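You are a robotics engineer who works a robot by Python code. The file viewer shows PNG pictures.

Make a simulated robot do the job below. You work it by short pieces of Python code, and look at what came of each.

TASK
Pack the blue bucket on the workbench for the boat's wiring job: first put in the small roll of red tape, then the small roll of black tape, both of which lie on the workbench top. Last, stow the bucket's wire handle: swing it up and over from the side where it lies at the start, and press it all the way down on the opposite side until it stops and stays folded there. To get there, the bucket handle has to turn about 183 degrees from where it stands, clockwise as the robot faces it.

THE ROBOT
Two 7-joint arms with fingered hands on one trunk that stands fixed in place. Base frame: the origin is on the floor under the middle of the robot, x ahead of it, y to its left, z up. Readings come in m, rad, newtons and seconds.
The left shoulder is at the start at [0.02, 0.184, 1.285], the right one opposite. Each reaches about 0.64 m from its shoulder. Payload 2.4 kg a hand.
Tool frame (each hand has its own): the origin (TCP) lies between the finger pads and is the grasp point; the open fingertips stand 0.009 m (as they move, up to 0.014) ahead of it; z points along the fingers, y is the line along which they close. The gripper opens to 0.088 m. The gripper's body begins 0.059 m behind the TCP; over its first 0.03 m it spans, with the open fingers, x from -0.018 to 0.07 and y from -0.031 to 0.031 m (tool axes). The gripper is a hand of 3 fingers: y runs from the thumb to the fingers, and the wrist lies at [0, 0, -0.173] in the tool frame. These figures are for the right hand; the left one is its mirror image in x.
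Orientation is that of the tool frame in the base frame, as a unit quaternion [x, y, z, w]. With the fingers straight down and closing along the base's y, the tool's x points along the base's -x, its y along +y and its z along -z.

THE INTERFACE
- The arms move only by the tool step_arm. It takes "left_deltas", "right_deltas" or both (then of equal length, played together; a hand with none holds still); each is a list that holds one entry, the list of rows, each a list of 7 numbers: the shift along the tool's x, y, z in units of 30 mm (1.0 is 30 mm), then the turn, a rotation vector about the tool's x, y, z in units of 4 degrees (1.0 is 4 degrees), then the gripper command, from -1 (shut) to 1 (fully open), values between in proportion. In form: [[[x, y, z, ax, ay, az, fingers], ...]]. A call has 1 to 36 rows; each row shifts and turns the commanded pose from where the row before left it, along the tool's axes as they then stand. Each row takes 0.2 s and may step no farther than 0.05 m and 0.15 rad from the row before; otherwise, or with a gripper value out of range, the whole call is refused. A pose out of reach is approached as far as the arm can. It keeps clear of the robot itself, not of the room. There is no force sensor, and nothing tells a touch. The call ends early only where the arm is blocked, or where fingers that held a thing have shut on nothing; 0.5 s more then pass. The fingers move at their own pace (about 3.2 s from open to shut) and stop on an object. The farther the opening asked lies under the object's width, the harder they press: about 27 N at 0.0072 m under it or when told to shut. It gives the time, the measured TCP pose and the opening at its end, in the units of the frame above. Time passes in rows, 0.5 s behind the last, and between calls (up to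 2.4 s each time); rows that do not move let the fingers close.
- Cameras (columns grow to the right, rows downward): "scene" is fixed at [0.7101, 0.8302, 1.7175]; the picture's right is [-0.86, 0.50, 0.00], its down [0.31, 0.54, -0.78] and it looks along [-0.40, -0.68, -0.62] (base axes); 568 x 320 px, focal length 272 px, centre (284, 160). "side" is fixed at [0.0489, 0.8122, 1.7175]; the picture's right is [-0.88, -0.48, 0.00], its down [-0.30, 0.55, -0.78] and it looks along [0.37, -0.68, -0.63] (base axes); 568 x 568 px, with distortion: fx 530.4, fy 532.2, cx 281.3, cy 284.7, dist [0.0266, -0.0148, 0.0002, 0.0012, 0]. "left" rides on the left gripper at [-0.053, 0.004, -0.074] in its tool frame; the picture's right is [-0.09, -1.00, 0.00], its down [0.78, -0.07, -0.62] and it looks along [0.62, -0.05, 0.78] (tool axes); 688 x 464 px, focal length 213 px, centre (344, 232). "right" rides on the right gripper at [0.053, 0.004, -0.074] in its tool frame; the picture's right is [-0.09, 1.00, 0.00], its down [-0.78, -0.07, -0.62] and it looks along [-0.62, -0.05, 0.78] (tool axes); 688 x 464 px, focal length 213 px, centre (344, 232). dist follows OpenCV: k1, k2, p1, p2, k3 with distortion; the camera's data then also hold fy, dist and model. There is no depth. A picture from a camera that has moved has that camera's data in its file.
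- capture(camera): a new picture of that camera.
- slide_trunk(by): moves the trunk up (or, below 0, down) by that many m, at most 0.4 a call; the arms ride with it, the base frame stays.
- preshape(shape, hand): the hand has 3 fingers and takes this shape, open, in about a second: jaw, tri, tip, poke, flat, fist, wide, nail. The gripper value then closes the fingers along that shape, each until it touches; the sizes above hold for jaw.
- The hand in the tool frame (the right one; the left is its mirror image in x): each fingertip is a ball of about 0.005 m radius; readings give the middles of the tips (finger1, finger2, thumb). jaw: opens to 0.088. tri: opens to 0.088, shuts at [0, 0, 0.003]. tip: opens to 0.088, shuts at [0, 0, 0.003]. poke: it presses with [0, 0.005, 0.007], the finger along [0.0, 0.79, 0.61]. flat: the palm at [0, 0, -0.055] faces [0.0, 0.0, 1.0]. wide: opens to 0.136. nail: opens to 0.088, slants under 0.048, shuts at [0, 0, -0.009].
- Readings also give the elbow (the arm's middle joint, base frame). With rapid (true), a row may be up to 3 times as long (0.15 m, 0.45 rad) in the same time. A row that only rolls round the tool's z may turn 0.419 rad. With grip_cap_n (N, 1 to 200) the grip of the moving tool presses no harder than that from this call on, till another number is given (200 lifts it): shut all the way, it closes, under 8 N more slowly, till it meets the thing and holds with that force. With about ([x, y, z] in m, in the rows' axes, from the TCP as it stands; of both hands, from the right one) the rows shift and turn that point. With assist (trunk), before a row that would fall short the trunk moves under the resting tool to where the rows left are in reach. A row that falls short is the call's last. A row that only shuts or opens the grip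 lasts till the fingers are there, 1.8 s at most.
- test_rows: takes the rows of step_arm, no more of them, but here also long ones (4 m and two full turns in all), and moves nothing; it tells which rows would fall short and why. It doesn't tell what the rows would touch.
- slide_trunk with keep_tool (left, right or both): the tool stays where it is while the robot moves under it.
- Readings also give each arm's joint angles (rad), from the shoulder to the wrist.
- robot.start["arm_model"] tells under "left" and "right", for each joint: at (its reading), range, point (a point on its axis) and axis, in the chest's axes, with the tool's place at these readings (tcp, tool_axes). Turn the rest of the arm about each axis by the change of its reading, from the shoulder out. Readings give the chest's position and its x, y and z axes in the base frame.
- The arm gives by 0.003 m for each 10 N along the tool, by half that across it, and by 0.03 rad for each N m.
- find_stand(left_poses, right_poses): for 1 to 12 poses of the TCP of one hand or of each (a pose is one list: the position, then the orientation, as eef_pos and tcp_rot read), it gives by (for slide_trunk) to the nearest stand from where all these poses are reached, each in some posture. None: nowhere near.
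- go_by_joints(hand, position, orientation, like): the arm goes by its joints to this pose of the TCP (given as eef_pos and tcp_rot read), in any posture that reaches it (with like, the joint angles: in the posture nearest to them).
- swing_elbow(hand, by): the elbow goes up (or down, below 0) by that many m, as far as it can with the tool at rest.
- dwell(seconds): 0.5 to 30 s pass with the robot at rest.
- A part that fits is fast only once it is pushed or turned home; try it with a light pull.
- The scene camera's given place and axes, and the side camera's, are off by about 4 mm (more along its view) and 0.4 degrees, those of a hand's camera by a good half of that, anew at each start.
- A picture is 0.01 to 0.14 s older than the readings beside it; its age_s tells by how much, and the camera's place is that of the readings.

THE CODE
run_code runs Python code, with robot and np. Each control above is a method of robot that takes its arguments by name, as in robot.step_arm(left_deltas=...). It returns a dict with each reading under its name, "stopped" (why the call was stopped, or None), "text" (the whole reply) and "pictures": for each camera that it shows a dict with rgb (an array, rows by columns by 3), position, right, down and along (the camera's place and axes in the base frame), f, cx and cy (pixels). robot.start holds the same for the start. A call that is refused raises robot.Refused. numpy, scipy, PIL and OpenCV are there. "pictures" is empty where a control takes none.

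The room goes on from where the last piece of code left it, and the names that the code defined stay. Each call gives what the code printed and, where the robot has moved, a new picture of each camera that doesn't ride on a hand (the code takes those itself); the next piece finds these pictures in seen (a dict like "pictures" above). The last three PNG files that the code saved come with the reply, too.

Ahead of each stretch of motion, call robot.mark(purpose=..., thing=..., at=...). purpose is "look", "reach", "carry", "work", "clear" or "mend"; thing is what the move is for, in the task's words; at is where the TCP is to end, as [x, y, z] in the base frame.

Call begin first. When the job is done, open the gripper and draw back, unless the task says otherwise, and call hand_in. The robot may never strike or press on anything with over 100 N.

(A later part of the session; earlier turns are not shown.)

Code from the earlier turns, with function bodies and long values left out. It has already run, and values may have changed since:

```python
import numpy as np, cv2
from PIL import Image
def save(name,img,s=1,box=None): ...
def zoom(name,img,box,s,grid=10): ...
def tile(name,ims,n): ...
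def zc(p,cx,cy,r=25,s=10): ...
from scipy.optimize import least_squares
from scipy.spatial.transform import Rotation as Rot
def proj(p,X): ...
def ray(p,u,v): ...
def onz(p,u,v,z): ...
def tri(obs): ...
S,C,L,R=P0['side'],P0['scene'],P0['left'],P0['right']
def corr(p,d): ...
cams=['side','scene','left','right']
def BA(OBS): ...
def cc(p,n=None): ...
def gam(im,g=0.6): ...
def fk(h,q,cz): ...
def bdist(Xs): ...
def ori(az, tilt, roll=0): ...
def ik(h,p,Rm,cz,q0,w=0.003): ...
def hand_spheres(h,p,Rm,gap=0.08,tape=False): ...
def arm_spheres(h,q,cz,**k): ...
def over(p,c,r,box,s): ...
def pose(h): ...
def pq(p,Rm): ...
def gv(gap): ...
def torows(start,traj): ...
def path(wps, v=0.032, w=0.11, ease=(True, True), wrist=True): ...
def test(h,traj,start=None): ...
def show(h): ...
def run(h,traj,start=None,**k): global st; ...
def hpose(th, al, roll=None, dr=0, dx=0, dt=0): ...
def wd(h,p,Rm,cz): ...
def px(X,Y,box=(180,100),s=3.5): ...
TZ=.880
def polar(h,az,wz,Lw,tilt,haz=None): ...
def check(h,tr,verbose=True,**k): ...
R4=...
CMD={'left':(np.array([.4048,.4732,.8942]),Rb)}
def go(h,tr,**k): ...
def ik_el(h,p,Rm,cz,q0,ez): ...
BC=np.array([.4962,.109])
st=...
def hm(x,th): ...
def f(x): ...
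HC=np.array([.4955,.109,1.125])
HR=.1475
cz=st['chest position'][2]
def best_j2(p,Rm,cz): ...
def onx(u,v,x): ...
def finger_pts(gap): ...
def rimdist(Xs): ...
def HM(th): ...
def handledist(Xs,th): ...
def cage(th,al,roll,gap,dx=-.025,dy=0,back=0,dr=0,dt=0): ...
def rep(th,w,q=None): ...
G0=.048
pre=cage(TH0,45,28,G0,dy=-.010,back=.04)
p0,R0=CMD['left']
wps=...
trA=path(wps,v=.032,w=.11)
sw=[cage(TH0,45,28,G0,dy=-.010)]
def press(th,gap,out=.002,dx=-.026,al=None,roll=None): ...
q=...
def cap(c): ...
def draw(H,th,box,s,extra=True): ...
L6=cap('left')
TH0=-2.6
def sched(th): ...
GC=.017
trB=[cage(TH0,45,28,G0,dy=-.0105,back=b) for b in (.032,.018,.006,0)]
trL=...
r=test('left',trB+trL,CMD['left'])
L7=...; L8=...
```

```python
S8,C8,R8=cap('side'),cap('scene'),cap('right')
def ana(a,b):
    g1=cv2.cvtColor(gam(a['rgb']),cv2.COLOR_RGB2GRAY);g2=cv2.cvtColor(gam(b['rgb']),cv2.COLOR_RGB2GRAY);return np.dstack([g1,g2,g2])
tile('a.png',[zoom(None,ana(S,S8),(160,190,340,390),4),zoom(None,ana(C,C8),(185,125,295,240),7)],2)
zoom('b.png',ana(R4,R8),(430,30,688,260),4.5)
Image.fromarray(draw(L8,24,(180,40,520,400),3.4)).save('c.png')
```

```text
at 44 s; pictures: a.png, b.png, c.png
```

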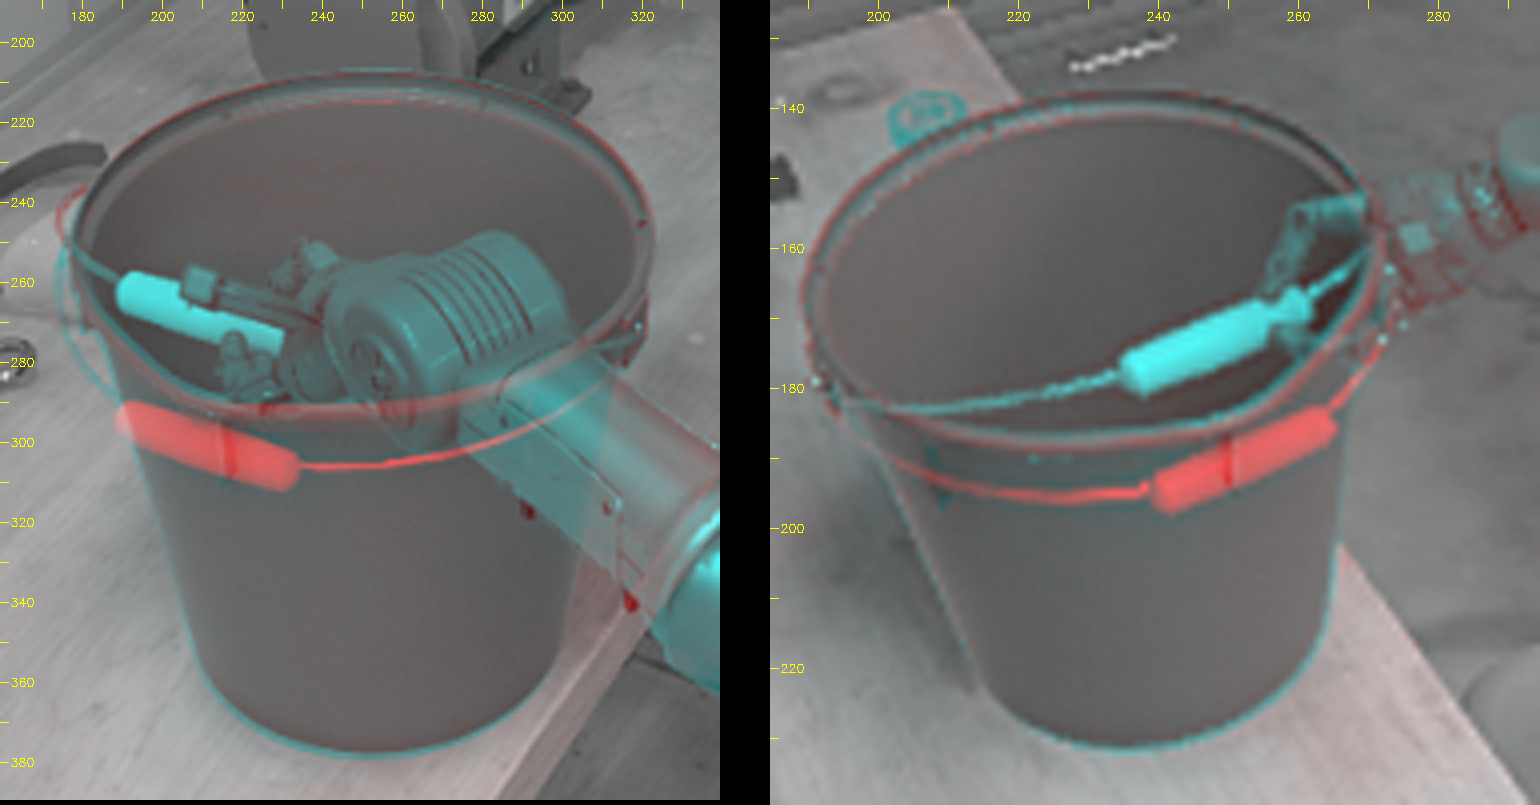

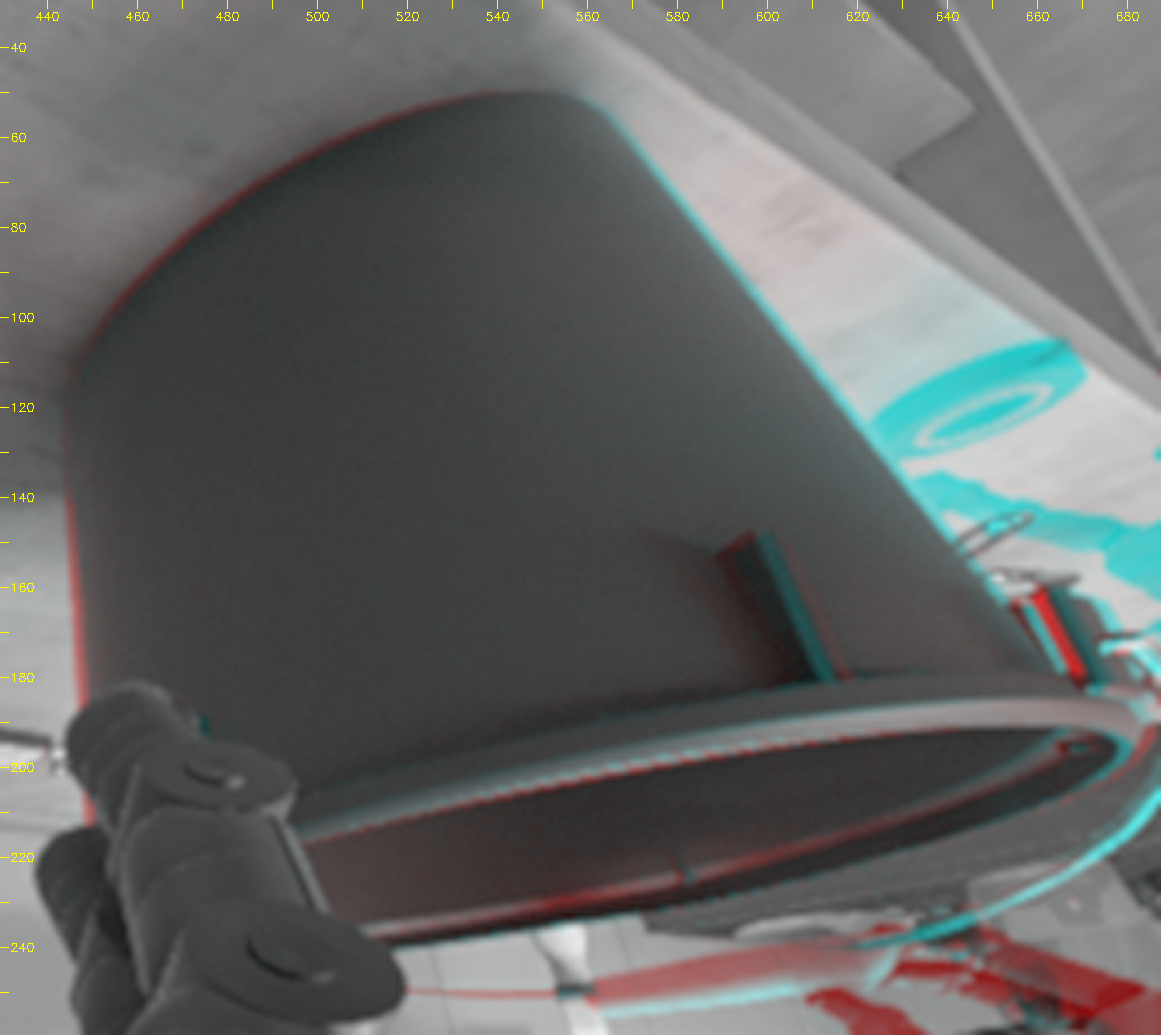

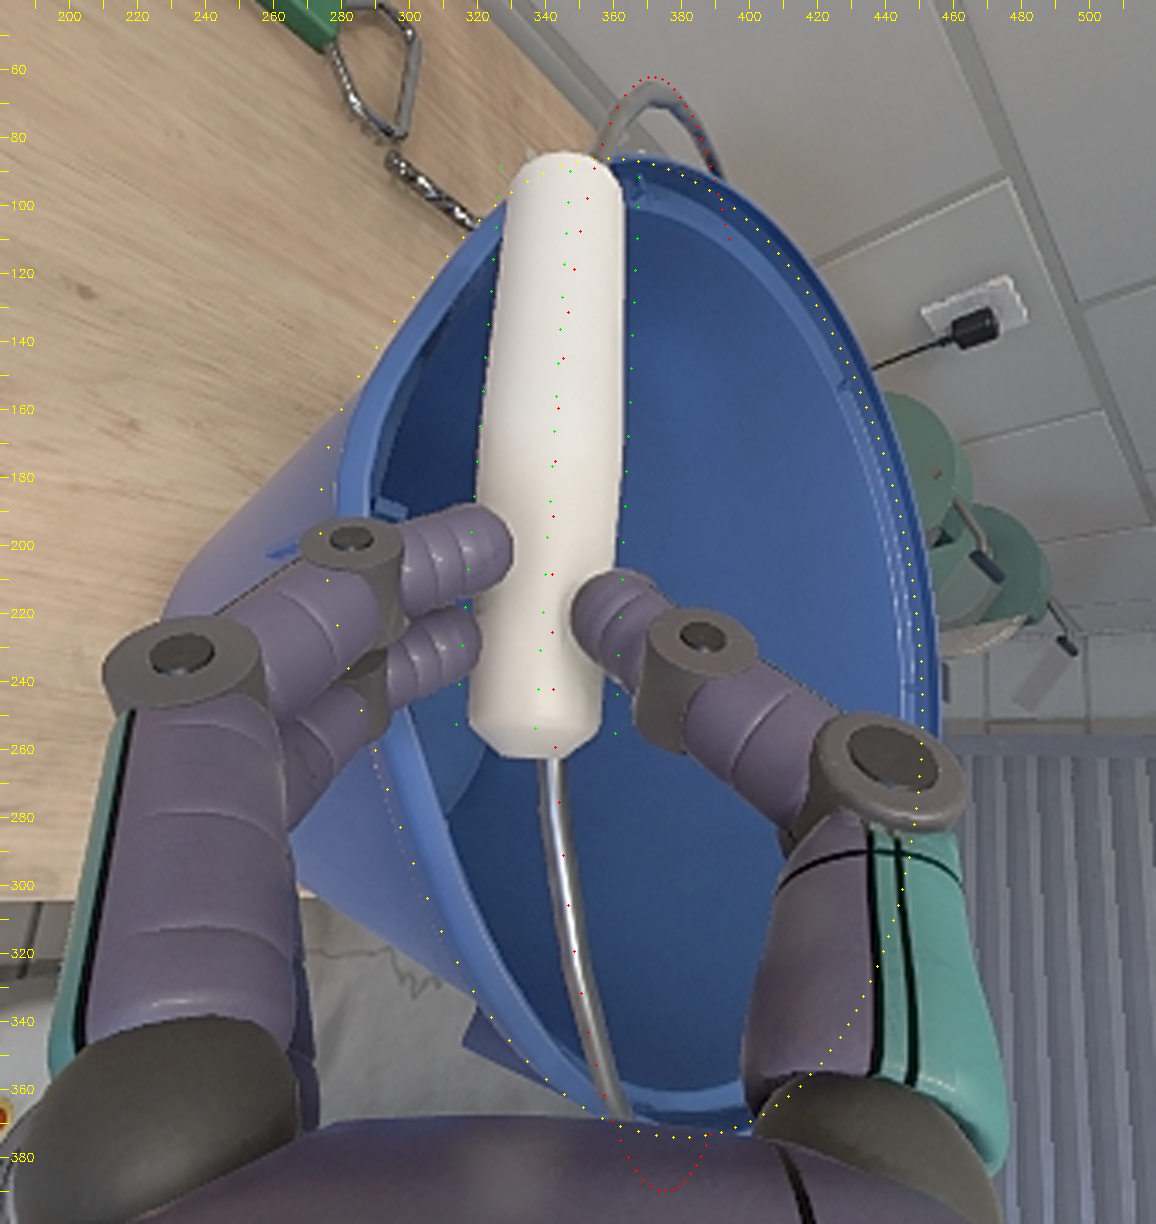

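```python
def gmodel(c,yw,sh):
    h,r1,r2,r3=sh;a=np.linspace(0,2*np.pi,48,endpoint=False);Q=[]
    for x,r in [(-h,r1),(h,r1)]+[(t*(h-.003),r3-(r3-r2)*t*t) for t in np.linspace(-1,1,9)]:
        Q.append(np.c_[0*a+x,r*np.cos(a),r*np.sin(a)])
    return c+Rot.from_euler('z',yw,degrees=True).apply(np.vstack(Q))
def ghull(H,c,k=None,S_=6):
    p=cc(H);uv=proj(p,gmodel(c,3.3,(.052,.018,.018,.018)));x0,y0=np.maximum(uv.min(0).astype(int)-2,0);x1,y1=uv.max(0).astype(int)+3
    im=cv2.resize(H['rgb'][y0:y1,x0:x1].astype(np.float32),None,fx=S_,fy=S_,interpolation=cv2.INTER_LINEAR)[:,:,1]
    reg=np.zeros(im.shape,np.uint8);cv2.fillConvexPoly(reg,cv2.convexHull(((uv+.5-[x0,y0])*S_).astype(np.int32)),1)
    hi=np.percentile(im[reg>0],85);lo=np.percentile(im[reg>0],25);m=((im>lo+.42*(hi-lo))&(reg>0)).astype(np.uint8)
    k=int(.008/((c-p['position'])@p['along'])*p['f']*S_)|1
    m=cv2.morphologyEx(m,cv2.MORPH_OPEN,cv2.getStructuringElement(cv2.MORPH_ELLIPSE,(k,k)))
    n,lab,stt,_=cv2.connectedComponentsWithStats(m);j=1+stt[1:,4].argmax()
    ys,xs=np.nonzero(lab==j);hull=cv2.convexHull(np.c_[xs,ys].astype(np.int32))[:,0]
    vis=cv2.resize(H['rgb'][y0:y1,x0:x1],None,fx=S_,fy=S_);cv2.polylines(vis,[hull],True,(255,0,0),2)
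    sc=400/max(vis.shape);vis=cv2.resize(vis,None,fx=sc,fy=sc)
    return (hull+.5)/S_-.5+[x0,y0],vis
gp=lambda th:HC+HM(th)@[0,HR,0]
A=np.linspace(0,2*np.pi,24,endpoint=False);DIRS=np.c_[np.cos(A),np.sin(A)]
V0=[(H,*ghull(H,gp(TH0))) for H in (S,C,L6,L7)];V1=[(H,*ghull(H,gp(23))) for H in (S8,C8,L8)]
tile('a.png',[v[2] for v in V0+V1],4)
def res(V,c,yw,sh):
    r=[]
    for H,hull,_ in V:
        p=cc(H);uv=proj(p,gmodel(c,yw,sh));sc=((c-p['position'])@p['along'])/p['f']
        ax=np.diff(proj(p,[c,c+Rot.from_euler('z',yw,degrees=True).apply([.01,0,0])]),axis=0)[0];a0=np.arctan2(ax[1],ax[0])
        Dd=np.c_[np.cos(A+a0),np.sin(A+a0)]
        r.append(((uv@Dd.T).max(0)-(hull@Dd.T).max(0))*sc*1e3*(1 if H['name']=='left' else .5))
    return np.concatenate(r)
f=lambda x:np.r_[res(V0,x[:3],x[3],x[8:]),res(V1,x[4:7],x[7],x[8:])]
s=least_squares(f,[*gp(TH0),3.3,*gp(23),3.3,.0425,.006,.0088,.0098],x_scale=[.001]*3+[1]+[.001]*3+[1]+[.001]*4,loss='soft_l1',f_scale=.5)
print(s.x,np.abs(s.fun).reshape(-1,24).mean(1));GSH=s.x[8:]
print('model',gp(TH0),gp(24))
g1=s.x[4:7];g0c=s.x[:3]
for g in (g0c,g1):
    q=HM(0).T@(g-HC);print(q,np.hypot(q[1],q[2]),np.degrees(np.arctan2(q[2],q[1])))
p,Rm=pose('left');M=HM(sched(24)[1])
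for t in st['left_fingertips']: 
    d=M.T@(p+Rm@np.array(t)-g1);print(d,np.hypot(d[1],d[2]))
```

```text
[0.4868 0.2559 1.1187 4.2483 0.4886 0.2404 1.1805 3.8773 0.0436 0.0045
 0.0076 0.0099] [2.3692 0.3657 0.3103 0.328  5.1254 0.4523 0.3824]
model [0.487  0.2561 1.1183] [0.4877 0.2435 1.185 ]
[-0.0003  0.1472 -0.0063] 0.14731548443529685 -2.454680767128732
[0.0007 0.1316 0.0555] 0.14283096273112747 22.885060828720288
[-0.022   0.0129 -0.0105] 0.016604239454954466
[-0.0319  0.0002 -0.0131] 0.013137796195245202
[-0.0273  0.0069  0.0082] 0.010737002528501391
at 44 s; pictures: a.png
```

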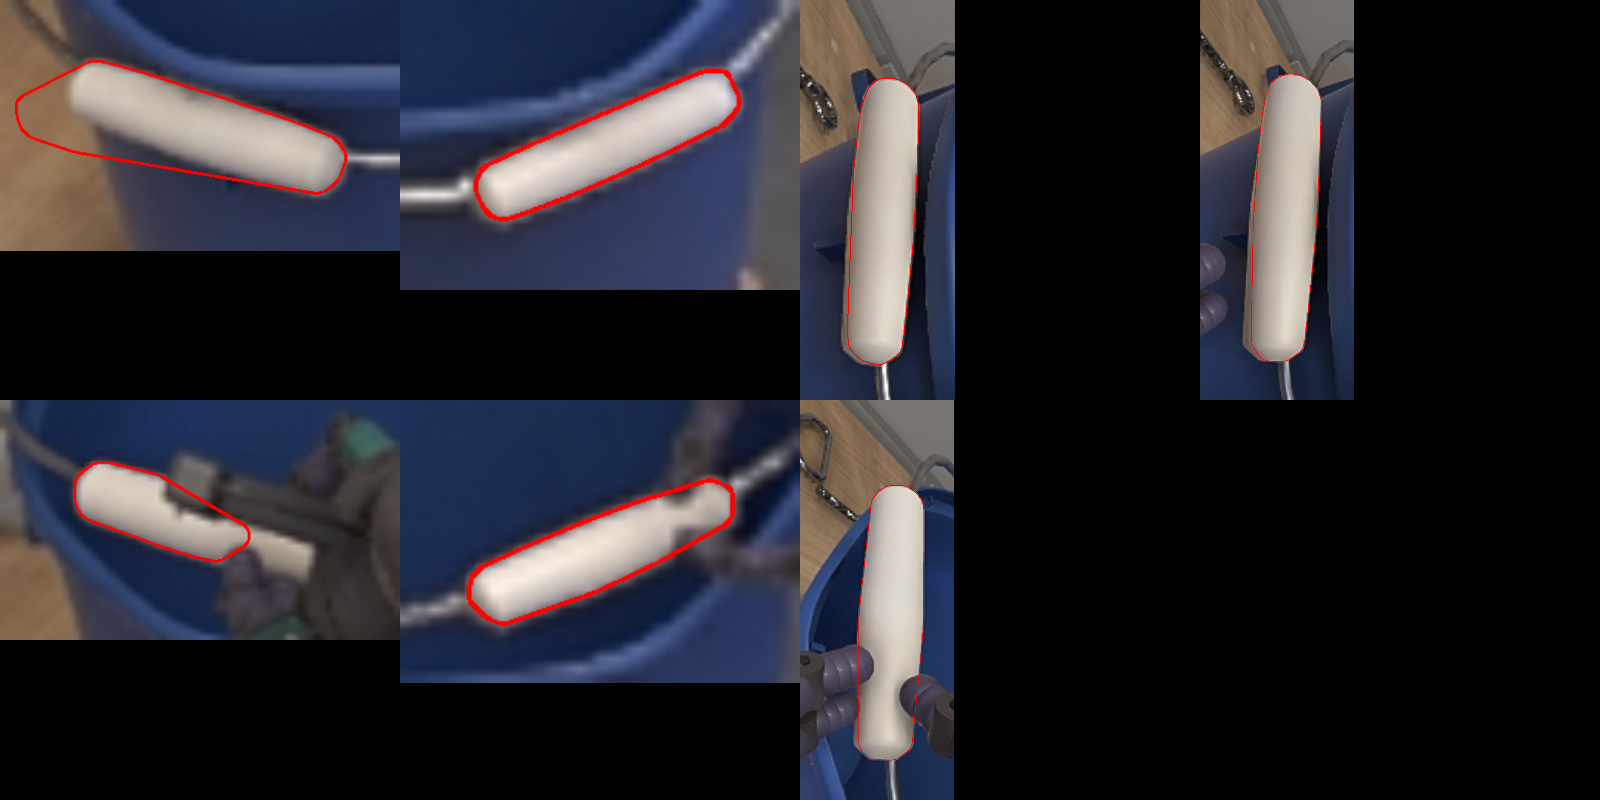

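```python
HC0=HC.copy();BC0=BC.copy()
HC=HC0+[.0012,-.0046,0];BC=BC0+[.0012,-.0046];HR=.1473
tile('a.png',[draw(S8,22.7,(160,190,340,330),4),draw(C8,22.7,(185,125,295,205),7),draw(L8,22.7,(220,40,500,390),2),draw(R8,22.7,(440,140,688,290),3.1)],2)
```

```text
at 44 s; pictures: a.png
```

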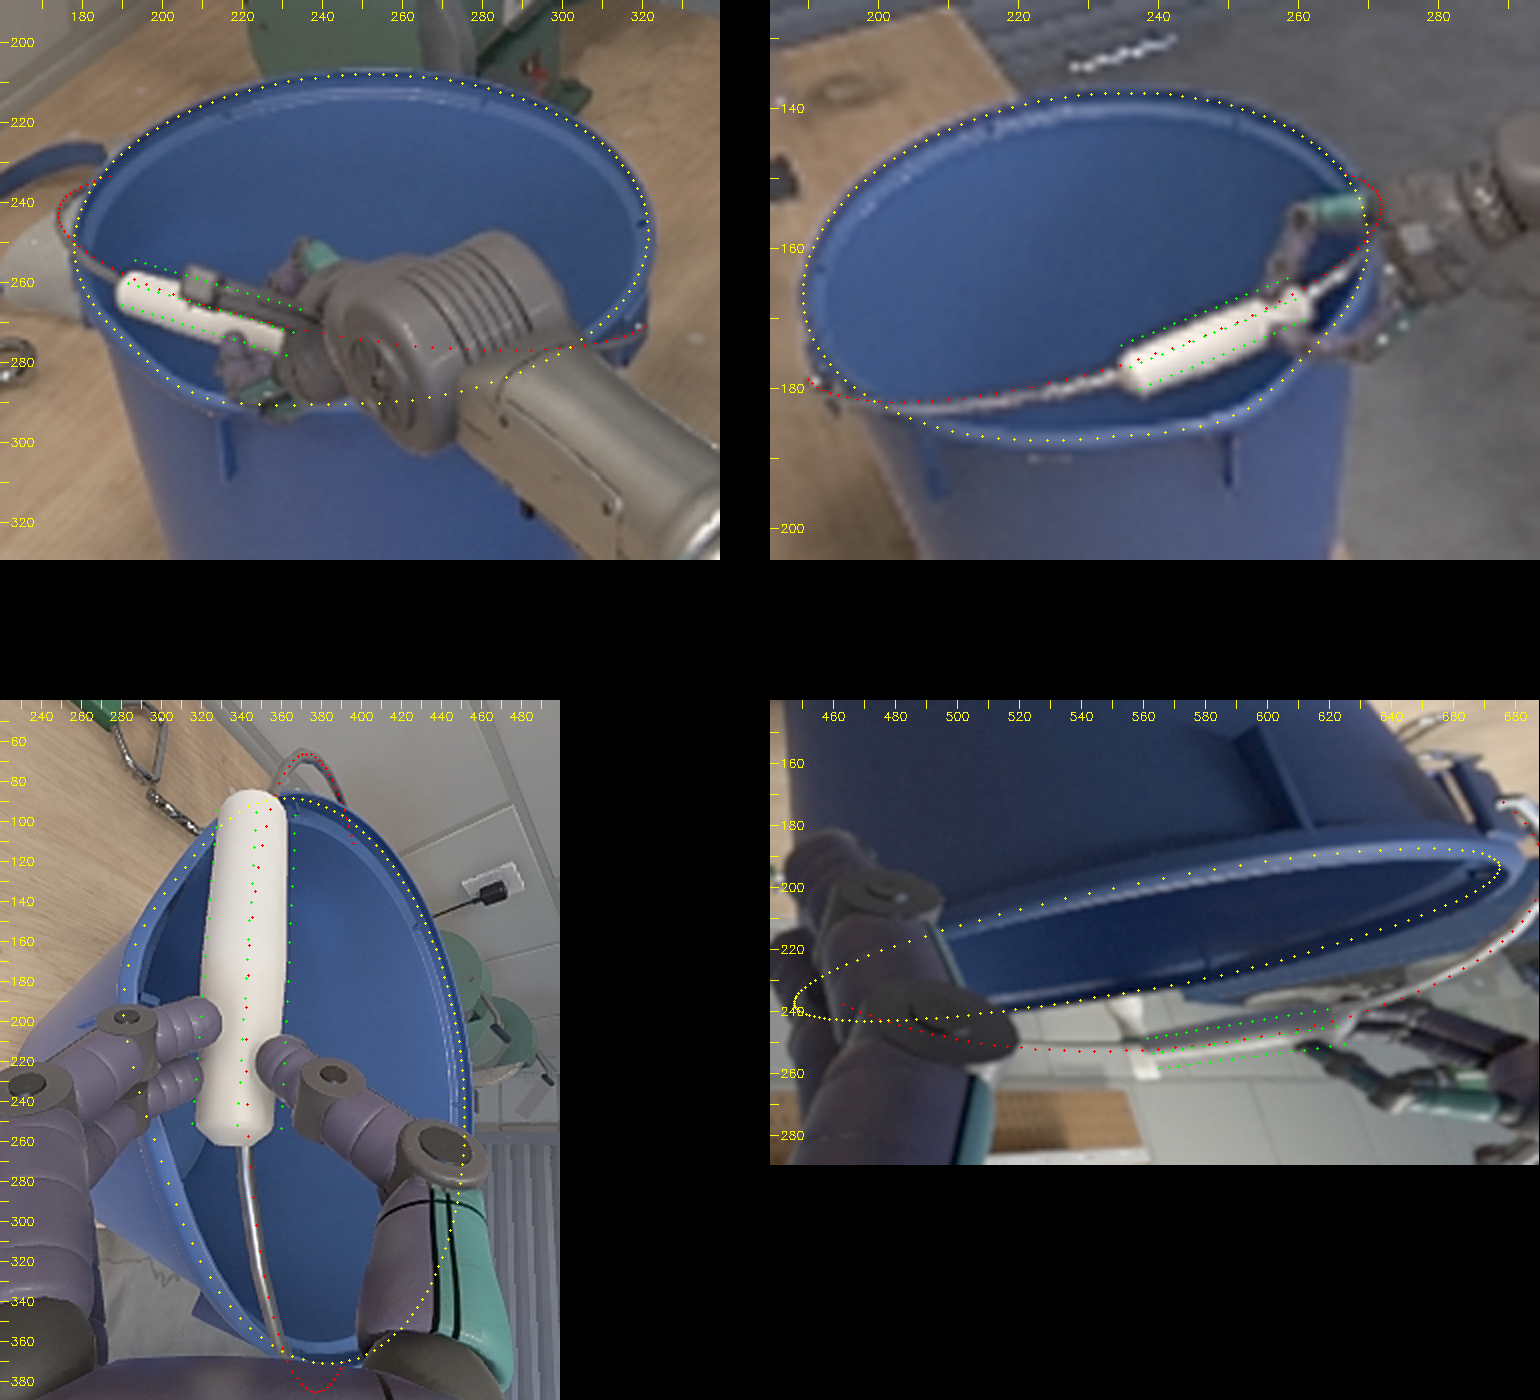

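```python
HC=HC0+[.0012,-.0042,0];BC=BC0+[.0012,-.0042];yaw=3.6
GC=.021
def arc(th,gap=GC,**k): 
    p,Rm,g=cage(th,*sched(th),gap,**k);return p+[0,-.001,0],Rm,g
tr=[arc(25,dr=.004),arc(27,dr=.001)]+[arc(th,dr=-.001) for th in (31,36,42,48,54,60,66,71,75,77)]
print(np.array(torows(CMD['left'],tr))[:4])
r=test('left',tr,CMD['left'])
def look(th):
    global S9,C9,L9,R9
    S9,C9,L9,R9=[cap(c) for c in cams]
    tile('a.png',[draw(S9,th,(150,150,350,390),3),draw(C9,th,(175,110,295,240),5.5),draw(L9,th,(150,0,550,400),1.8),draw(R9,th,(400,40,688,340),2.4)],2)
if 'every row is in reach' in r['text']:
    robot.mark(purpose='work',thing="bucket's wire handle",at=tr[-1][0].tolist())
    go('left',tr,grip_cap_n=3)
    look(76)
    tile('b.png',[zoom(None,ana(S8,S9),(160,190,340,390),4),zoom(None,ana(R8,R9),(430,30,688,260),3)],2)
```

```text
[[-0.0273 -0.1635 -0.0172 -0.1525 -0.0771  0.0837 -0.5227]
 [ 0.0175 -0.2011  0.0155 -0.2206 -0.0556  0.244  -0.5227]
 [-0.0467 -0.3463 -0.0427 -0.4383 -0.1111  0.4906 -0.5227]
 [-0.1062 -0.4043 -0.095  -0.5425 -0.1389  0.618  -0.5227]]
every row is in reach
left fingertips at the last pose, as now bent (base frame): [[0.472, 0.147, 1.273], [0.463, 0.148, 1.26], [0.468, 0.127, 1.27]]
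t 47.1 stopped None chest [0.0007, 0.0007, 1.1842]
  left eef_pos [0.4682, 0.1355, 1.2699]
  left tcp_rot [-0.054, 0.889, -0.039, 0.453]
  left finger_gap 0.02
  left fingertips [[-0.0077, 0.0117, 0.002], [0.008, 0.0158, 0.0032], [-0.0001, -0.0113, 0.0008]]
  left joint angles [2.648, 0.422, 0.745, 1.578, 1.745, 0.789, -0.41]
  left elbow [0.1455, 0.2654, 1.3757]
  err [0.0009 0.0004 0.0006] [ 0.2192 -0.2285 -0.1363]
at 47 s; pictures: scene, side, a.png, b.png
```

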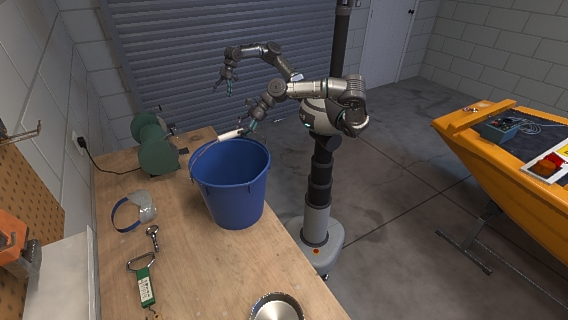

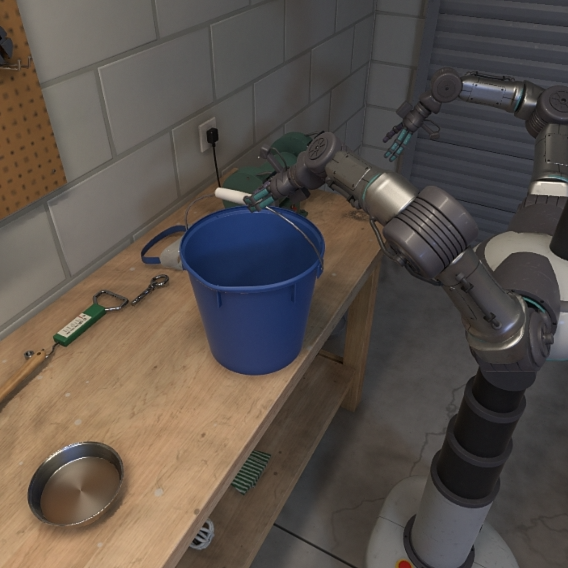

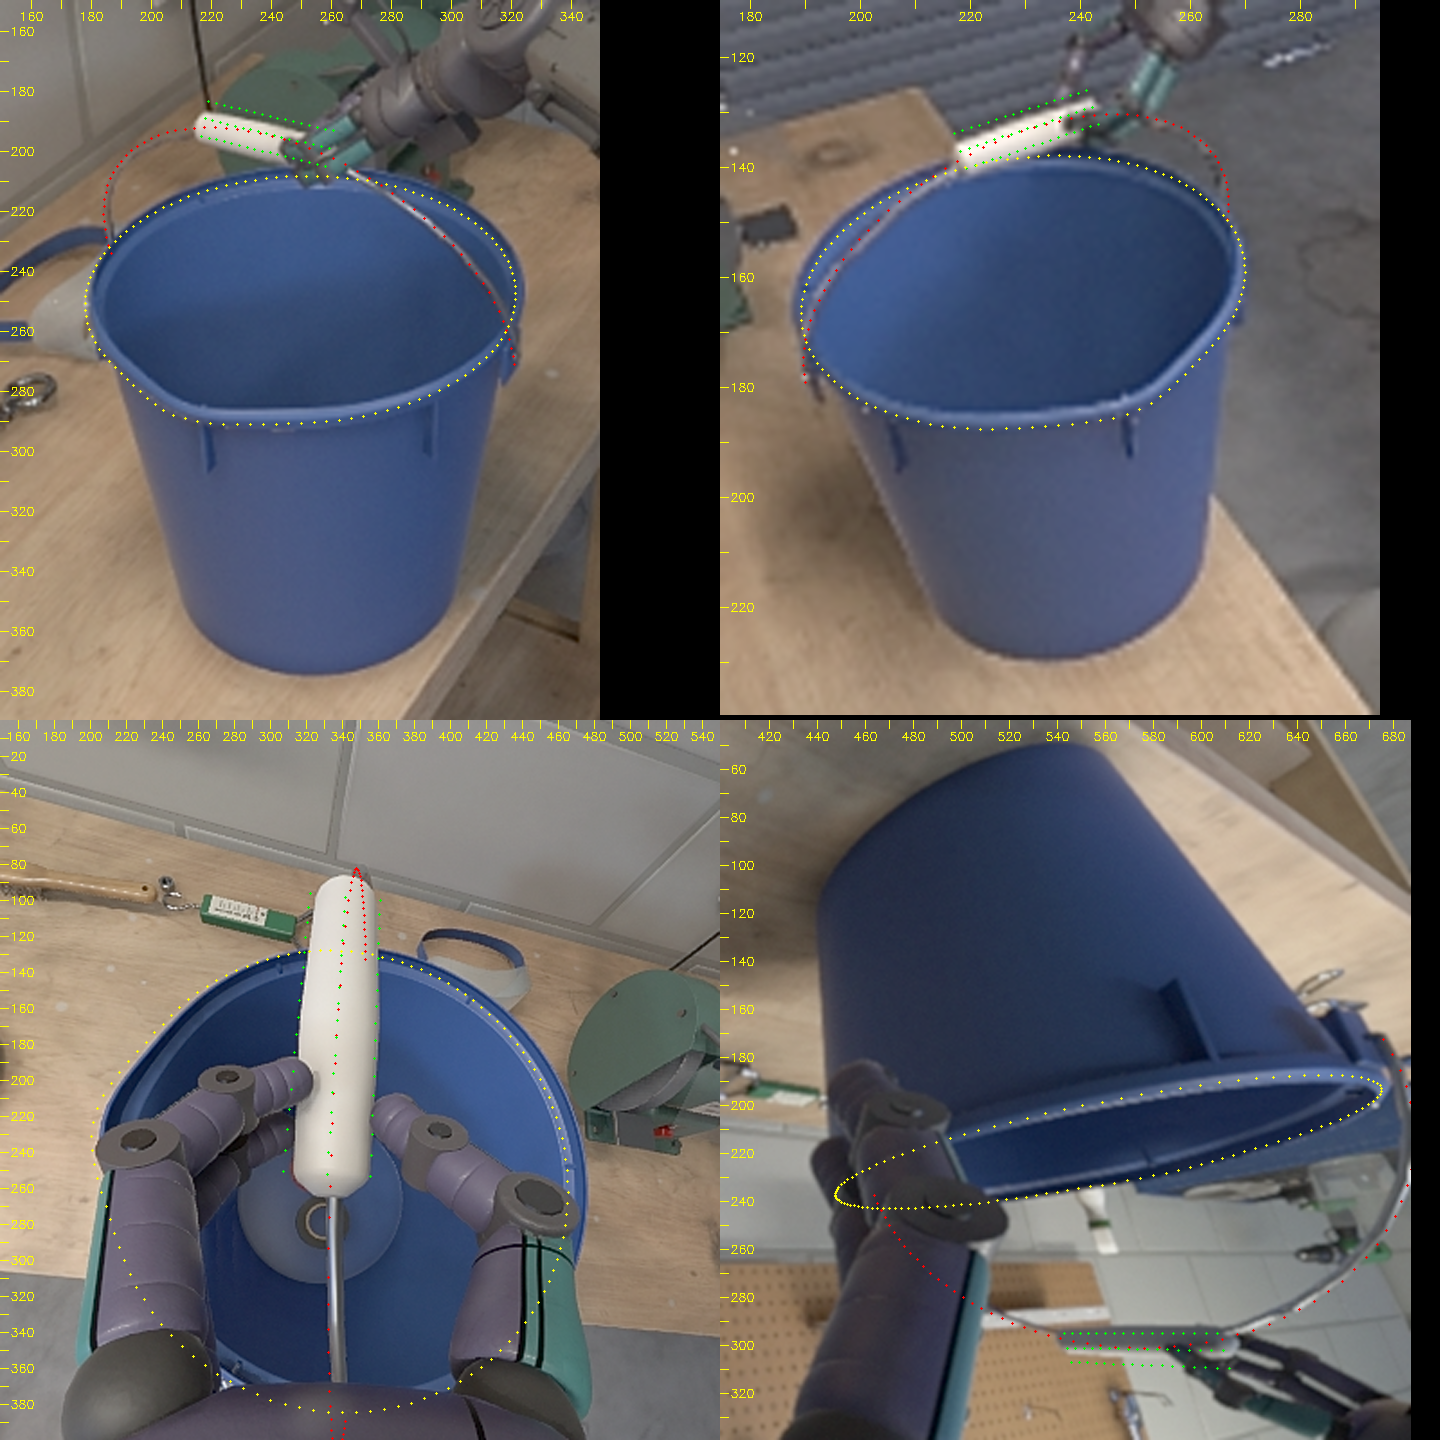

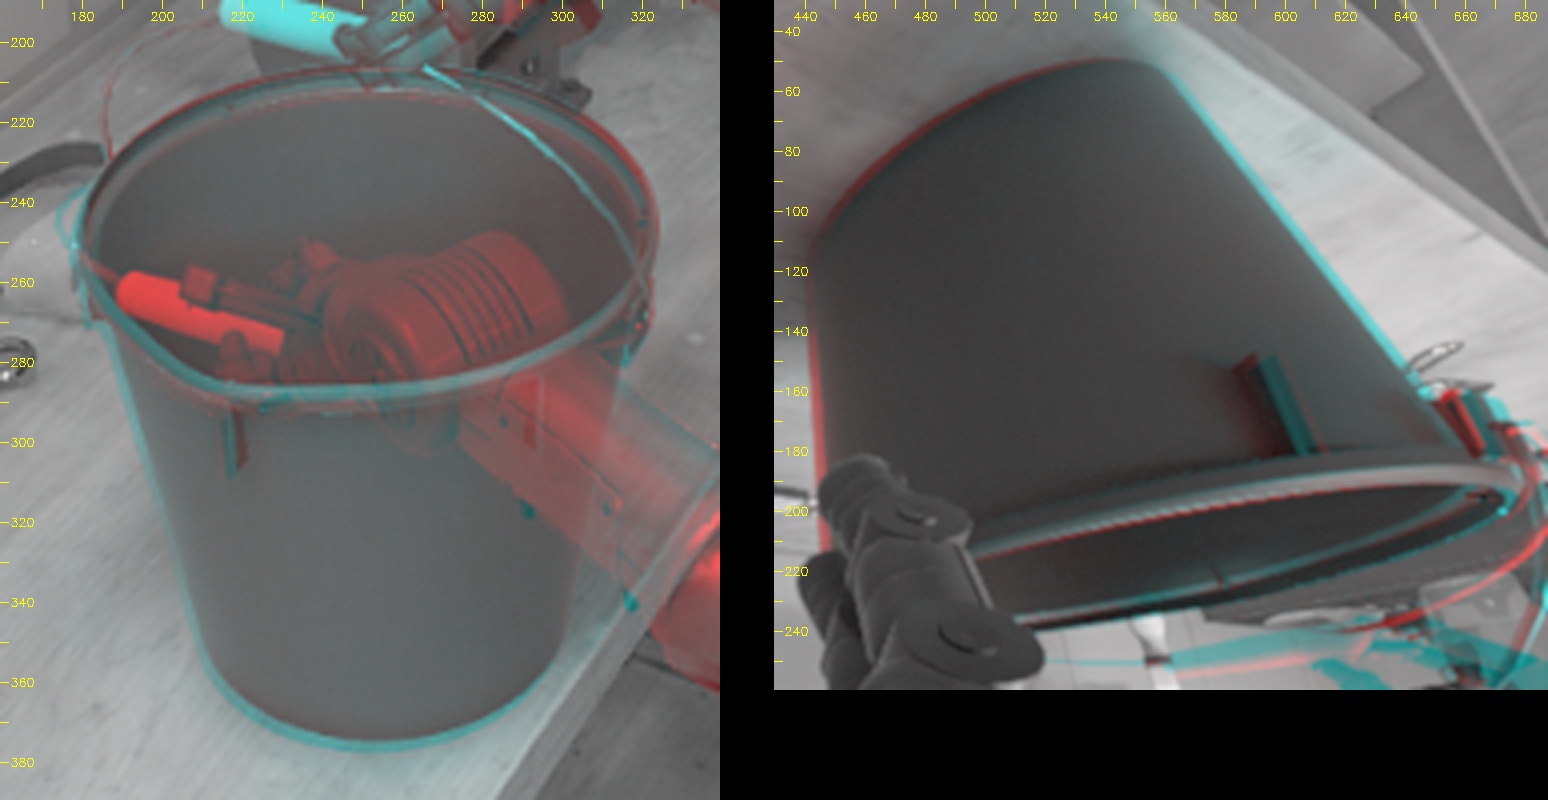

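```python
def bmodel(d):
    a=np.linspace(0,2*np.pi,240,endpoint=False);sp=np.interp(np.abs(np.degrees(a)-93),[0,4,10,20,28],[.0095,.009,.0058,.001,0])
    Q=np.vstack([np.c_[(r+k*sp)*np.cos(a),(r+k*sp)*np.sin(a),0*a+z] for r,z,k in ((.099,0.002,0),(.139,.26,1),(.137,.263,1))])
    return Rot.from_rotvec([d[2],d[3],0],degrees=True).apply(Q)+[BC0[0]+d[0],BC0[1]+d[1],TZ+d[4]]
def bhull(H,d=np.zeros(5),S_=4):
    p=cc(H);uv=proj(p,bmodel(d));im=cv2.resize(H['rgb'].astype(np.float32),None,fx=S_,fy=S_,interpolation=cv2.INTER_LINEAR)
    reg=np.zeros(im.shape[:2],np.uint8);cv2.fillConvexPoly(reg,cv2.convexHull(((uv+.5)*S_).astype(np.int32)),1);reg=cv2.dilate(reg,np.ones((12*S_,12*S_),np.uint8))
    m=((im[:,:,2]>1.25*im[:,:,0]+3)&(im[:,:,2]>1.25*im[:,:,1])&(reg>0)).astype(np.uint8)
    m=cv2.morphologyEx(m,cv2.MORPH_OPEN,cv2.getStructuringElement(cv2.MORPH_ELLIPSE,(9*S_+1,9*S_+1)))
    ys,xs=np.nonzero(m);return (cv2.convexHull(np.c_[xs,ys].astype(np.int32))[:,0]+.5)/S_-.5
REF={'side':(S,bhull(S)),'scene':(C,bhull(C)),'right':(R4,bhull(R4))}
ANG={'side':np.radians(np.arange(0,360,10)),'scene':np.radians(np.arange(0,360,10)),'right':np.radians(np.arange(185,320,8))}
def bfit(Hs,d0=np.zeros(5),flat=False):
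    dat=[]
    for H in Hs:
        n=H['name'];Dd=np.c_[np.cos(ANG[n]),np.sin(ANG[n])];H0,h0=REF[n]
        bias=(h0@Dd.T).max(0)-(proj(cc(H0),bmodel(np.zeros(5)))@Dd.T).max(0)
        dat.append((cc(H),Dd,(bhull(H,d0)@Dd.T).max(0)-bias))
    def f(d): return np.concatenate([(proj(p,bmodel(d))@Dd.T).max(0)-h for p,Dd,h in dat]+([d[2:]*[1e3,1e3,1e6]] if flat else []))
    s=least_squares(f,d0,x_scale=[.001,.001,.3,.3,.001],loss='soft_l1',f_scale=.3);print('bucket dx dy rx ry dz',s.x,'res',np.abs(s.fun).mean().round(2));return s.x
bfit([S8,C8,R8]);bfit([S8,C8,R8],flat=True);d9=bfit([S9,C9,R9],np.array([0,-.012,0,0,0]));bfit([S9,C9,R9],np.array([0,-.012,0,0,0]),flat=True)
Image.fromarray(draw(L9,76,(240,70,460,310),5,False)).save('a.png')
```

```text
bucket dx dy rx ry dz [ 0.0008 -0.0042  0.3581  0.2039 -0.0003] res 0.37
bucket dx dy rx ry dz [ 0.001  -0.0046  0.      0.     -0.    ] res 0.36
bucket dx dy rx ry dz [ 0.003  -0.0123  0.2412 -0.0681 -0.0001] res 0.26
bucket dx dy rx ry dz [ 0.0029 -0.0127  0.     -0.     -0.    ] res 0.26
at 47 s; pictures: a.png
```

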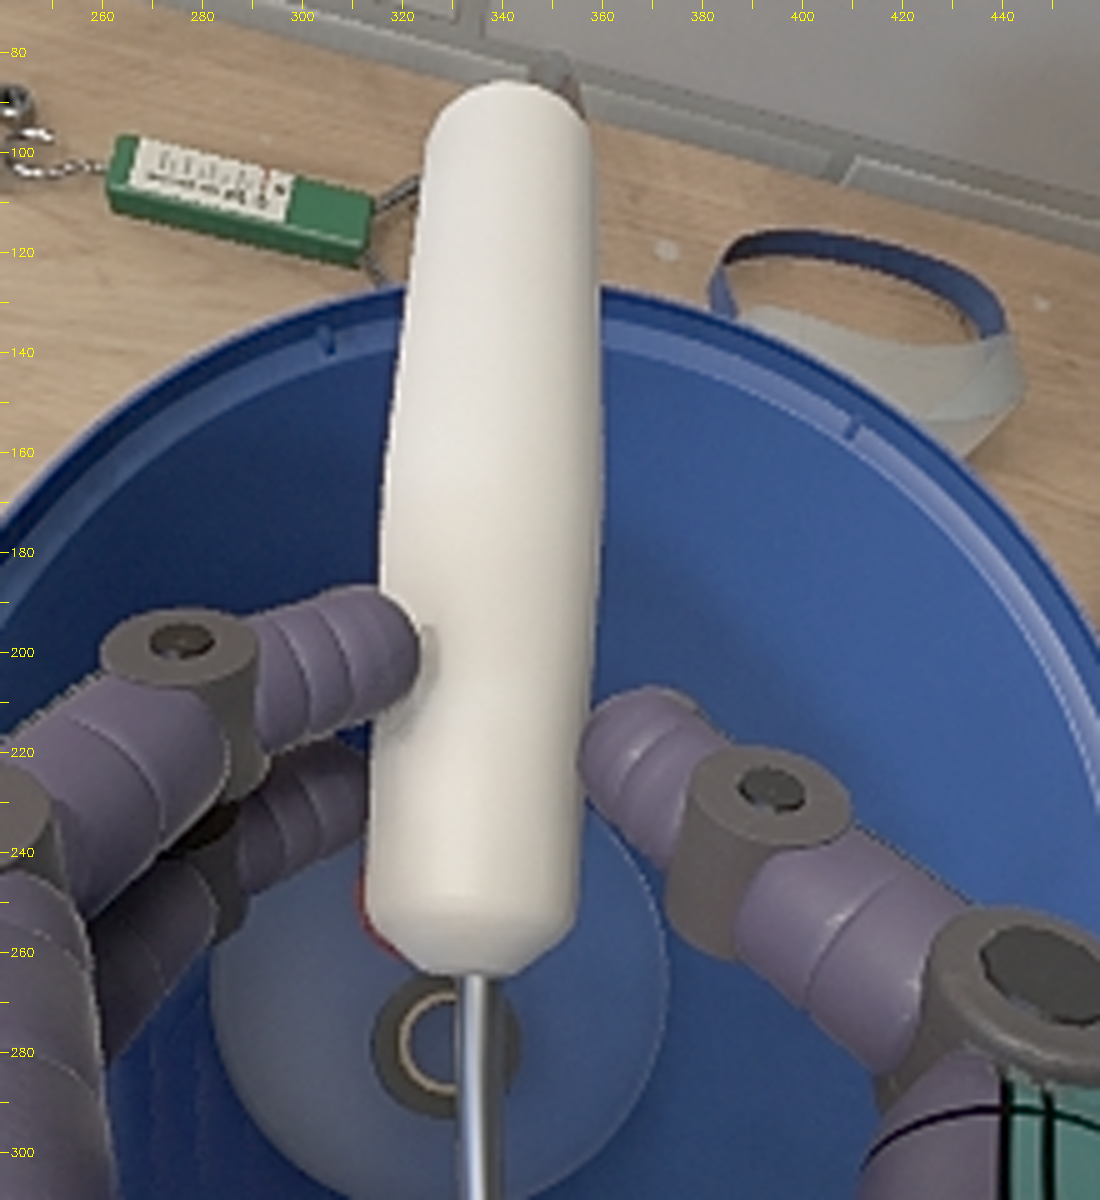

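```python
HC=HC0+[.003,-.0127,0];BC=BC0+[.003,-.0127]
V=[(H,*ghull(H,gp(72))) for H in (C9,L9)]
tile('a.png',[v[2] for v in V],2)
# hand-picked outline in the hand camera
hl=np.array([px(x,y,(240,70),5) for x,y in [(510,82),(470,90),(440,115),(424,160),(400,330),(382,510),(370,740),(364,900),(378,940),(425,972),(470,977),(520,972),(565,940),(579,905),(590,700),(602,500),(601,300),(596,160),(580,112),(550,90)]])
V=[V[0],(L9,hl,None)]
s=least_squares(lambda x:res(V,x[:3],x[3],[.0436,.0048,.0082,.0102]),[*gp(72),3.5],x_scale=[.001]*3+[1],loss='soft_l1',f_scale=.5);g=s.x[:3]
print(s.x,np.abs(s.fun).reshape(-1,24).mean(1))
q=HM(0).T@(g-HC);print(q,np.hypot(q[1],q[2]),np.degrees(np.arctan2(q[2],q[1])))
p,Rm=pose('left');M=HM(sched(77)[1])
for t,uv in zip(st['left_fingertips'],[px(352,655,(240,70),5),None,px(640,748,(240,70),5)]): 
    w=p+Rm@np.array(t);d=M.T@(w-g);print(d,np.hypot(d[1],d[2]),proj(cc(L9),w),proj(L9,w),uv)
tile('b.png',[draw(R9,72,(560,270,688,350),8,False),draw(S9,72,(205,165,305,225),10,False)],1)
```

```text
[0.4941 0.1396 1.2658 4.3606] [3.4474 0.3374]
[-0.0016  0.0434  0.1408] 0.14734137610825213 72.85222926713286
[-0.02    0.0088 -0.0088] 0.01246528419595137 [[314.3838 199.773 ]] [[319.7779 197.522 ]] (309.9, 200.5)
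[-0.0283 -0.0046 -0.0129] 0.013696450646744544 [[305.5518 228.003 ]] [[310.4546 225.9031]] None
[-0.0255  0.0035  0.0142] 0.01458873244486412 [[367.9303 220.6801]] [[372.8756 218.4496]] (367.5, 219.1)
at 47 s; pictures: a.png, b.png
```

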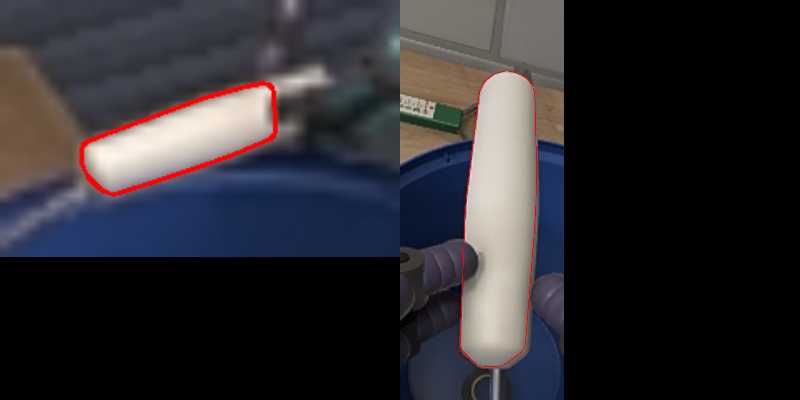

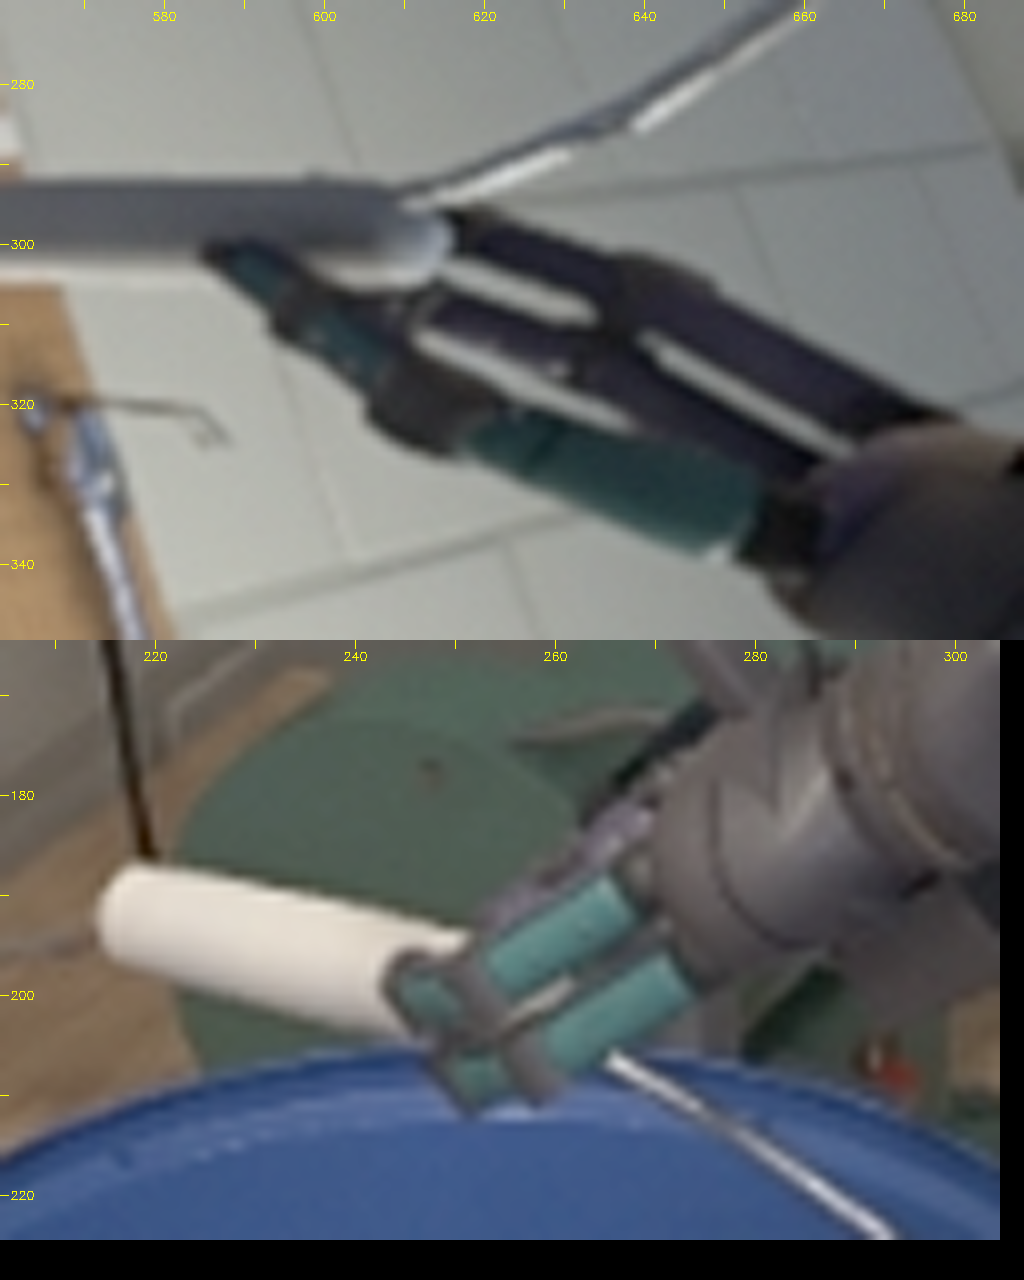

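```python
GC=.029
def arc(th,gap=GC,**k): return cage(th,*sched(th),gap,**k)
tr=[arc(th,dr=-.001) for th in (74,74.7,75.5,77.5,80,81.5)]
print(np.array(torows(CMD['left'],tr))[:3])
robot.mark(purpose='work',thing="bucket's wire handle",at=tr[-1][0].tolist())
go('left',tr)
look(79.5)
d9=bfit([S9,C9,R9],d9);bfit([S9,C9,R9],d9,flat=True)
Image.fromarray(draw(L9,76,(240,70,460,310),4,False)).save('b.png')
```

```text
[[ 0.0248  0.0033  0.0737  0.2943  0.0833 -0.3961 -0.3409]
 [-0.0058 -0.0596 -0.0044 -0.0689 -0.0194  0.0923 -0.3409]
 [-0.0063 -0.0682 -0.0048 -0.0786 -0.0222  0.1056 -0.3409]]
t 48.5 stopped None chest [0.0008, 0.0007, 1.1842]
  left eef_pos [0.4699, 0.1172, 1.2717]
  left tcp_rot [-0.042, 0.889, -0.013, 0.455]
  left finger_gap 0.0299
  left fingertips [[-0.0075, 0.0196, 0.0031], [0.008, 0.0193, 0.0034], [0.0, -0.0196, 0.0015]]
  left joint angles [2.634, 0.339, 0.763, 1.532, 1.752, 0.827, -0.408]
  left elbow [0.1492, 0.2464, 1.3773]
  err [0.0001 0.0009 0.0002] [-0.0531 -0.042   0.0519]
bucket dx dy rx ry dz [ 0.003  -0.0127  0.0335 -0.053  -0.0001] res 0.31
bucket dx dy rx ry dz [ 0.0029 -0.0127  0.     -0.     -0.    ] res 0.3
at 49 s; pictures: scene, side, a.png, b.png
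```

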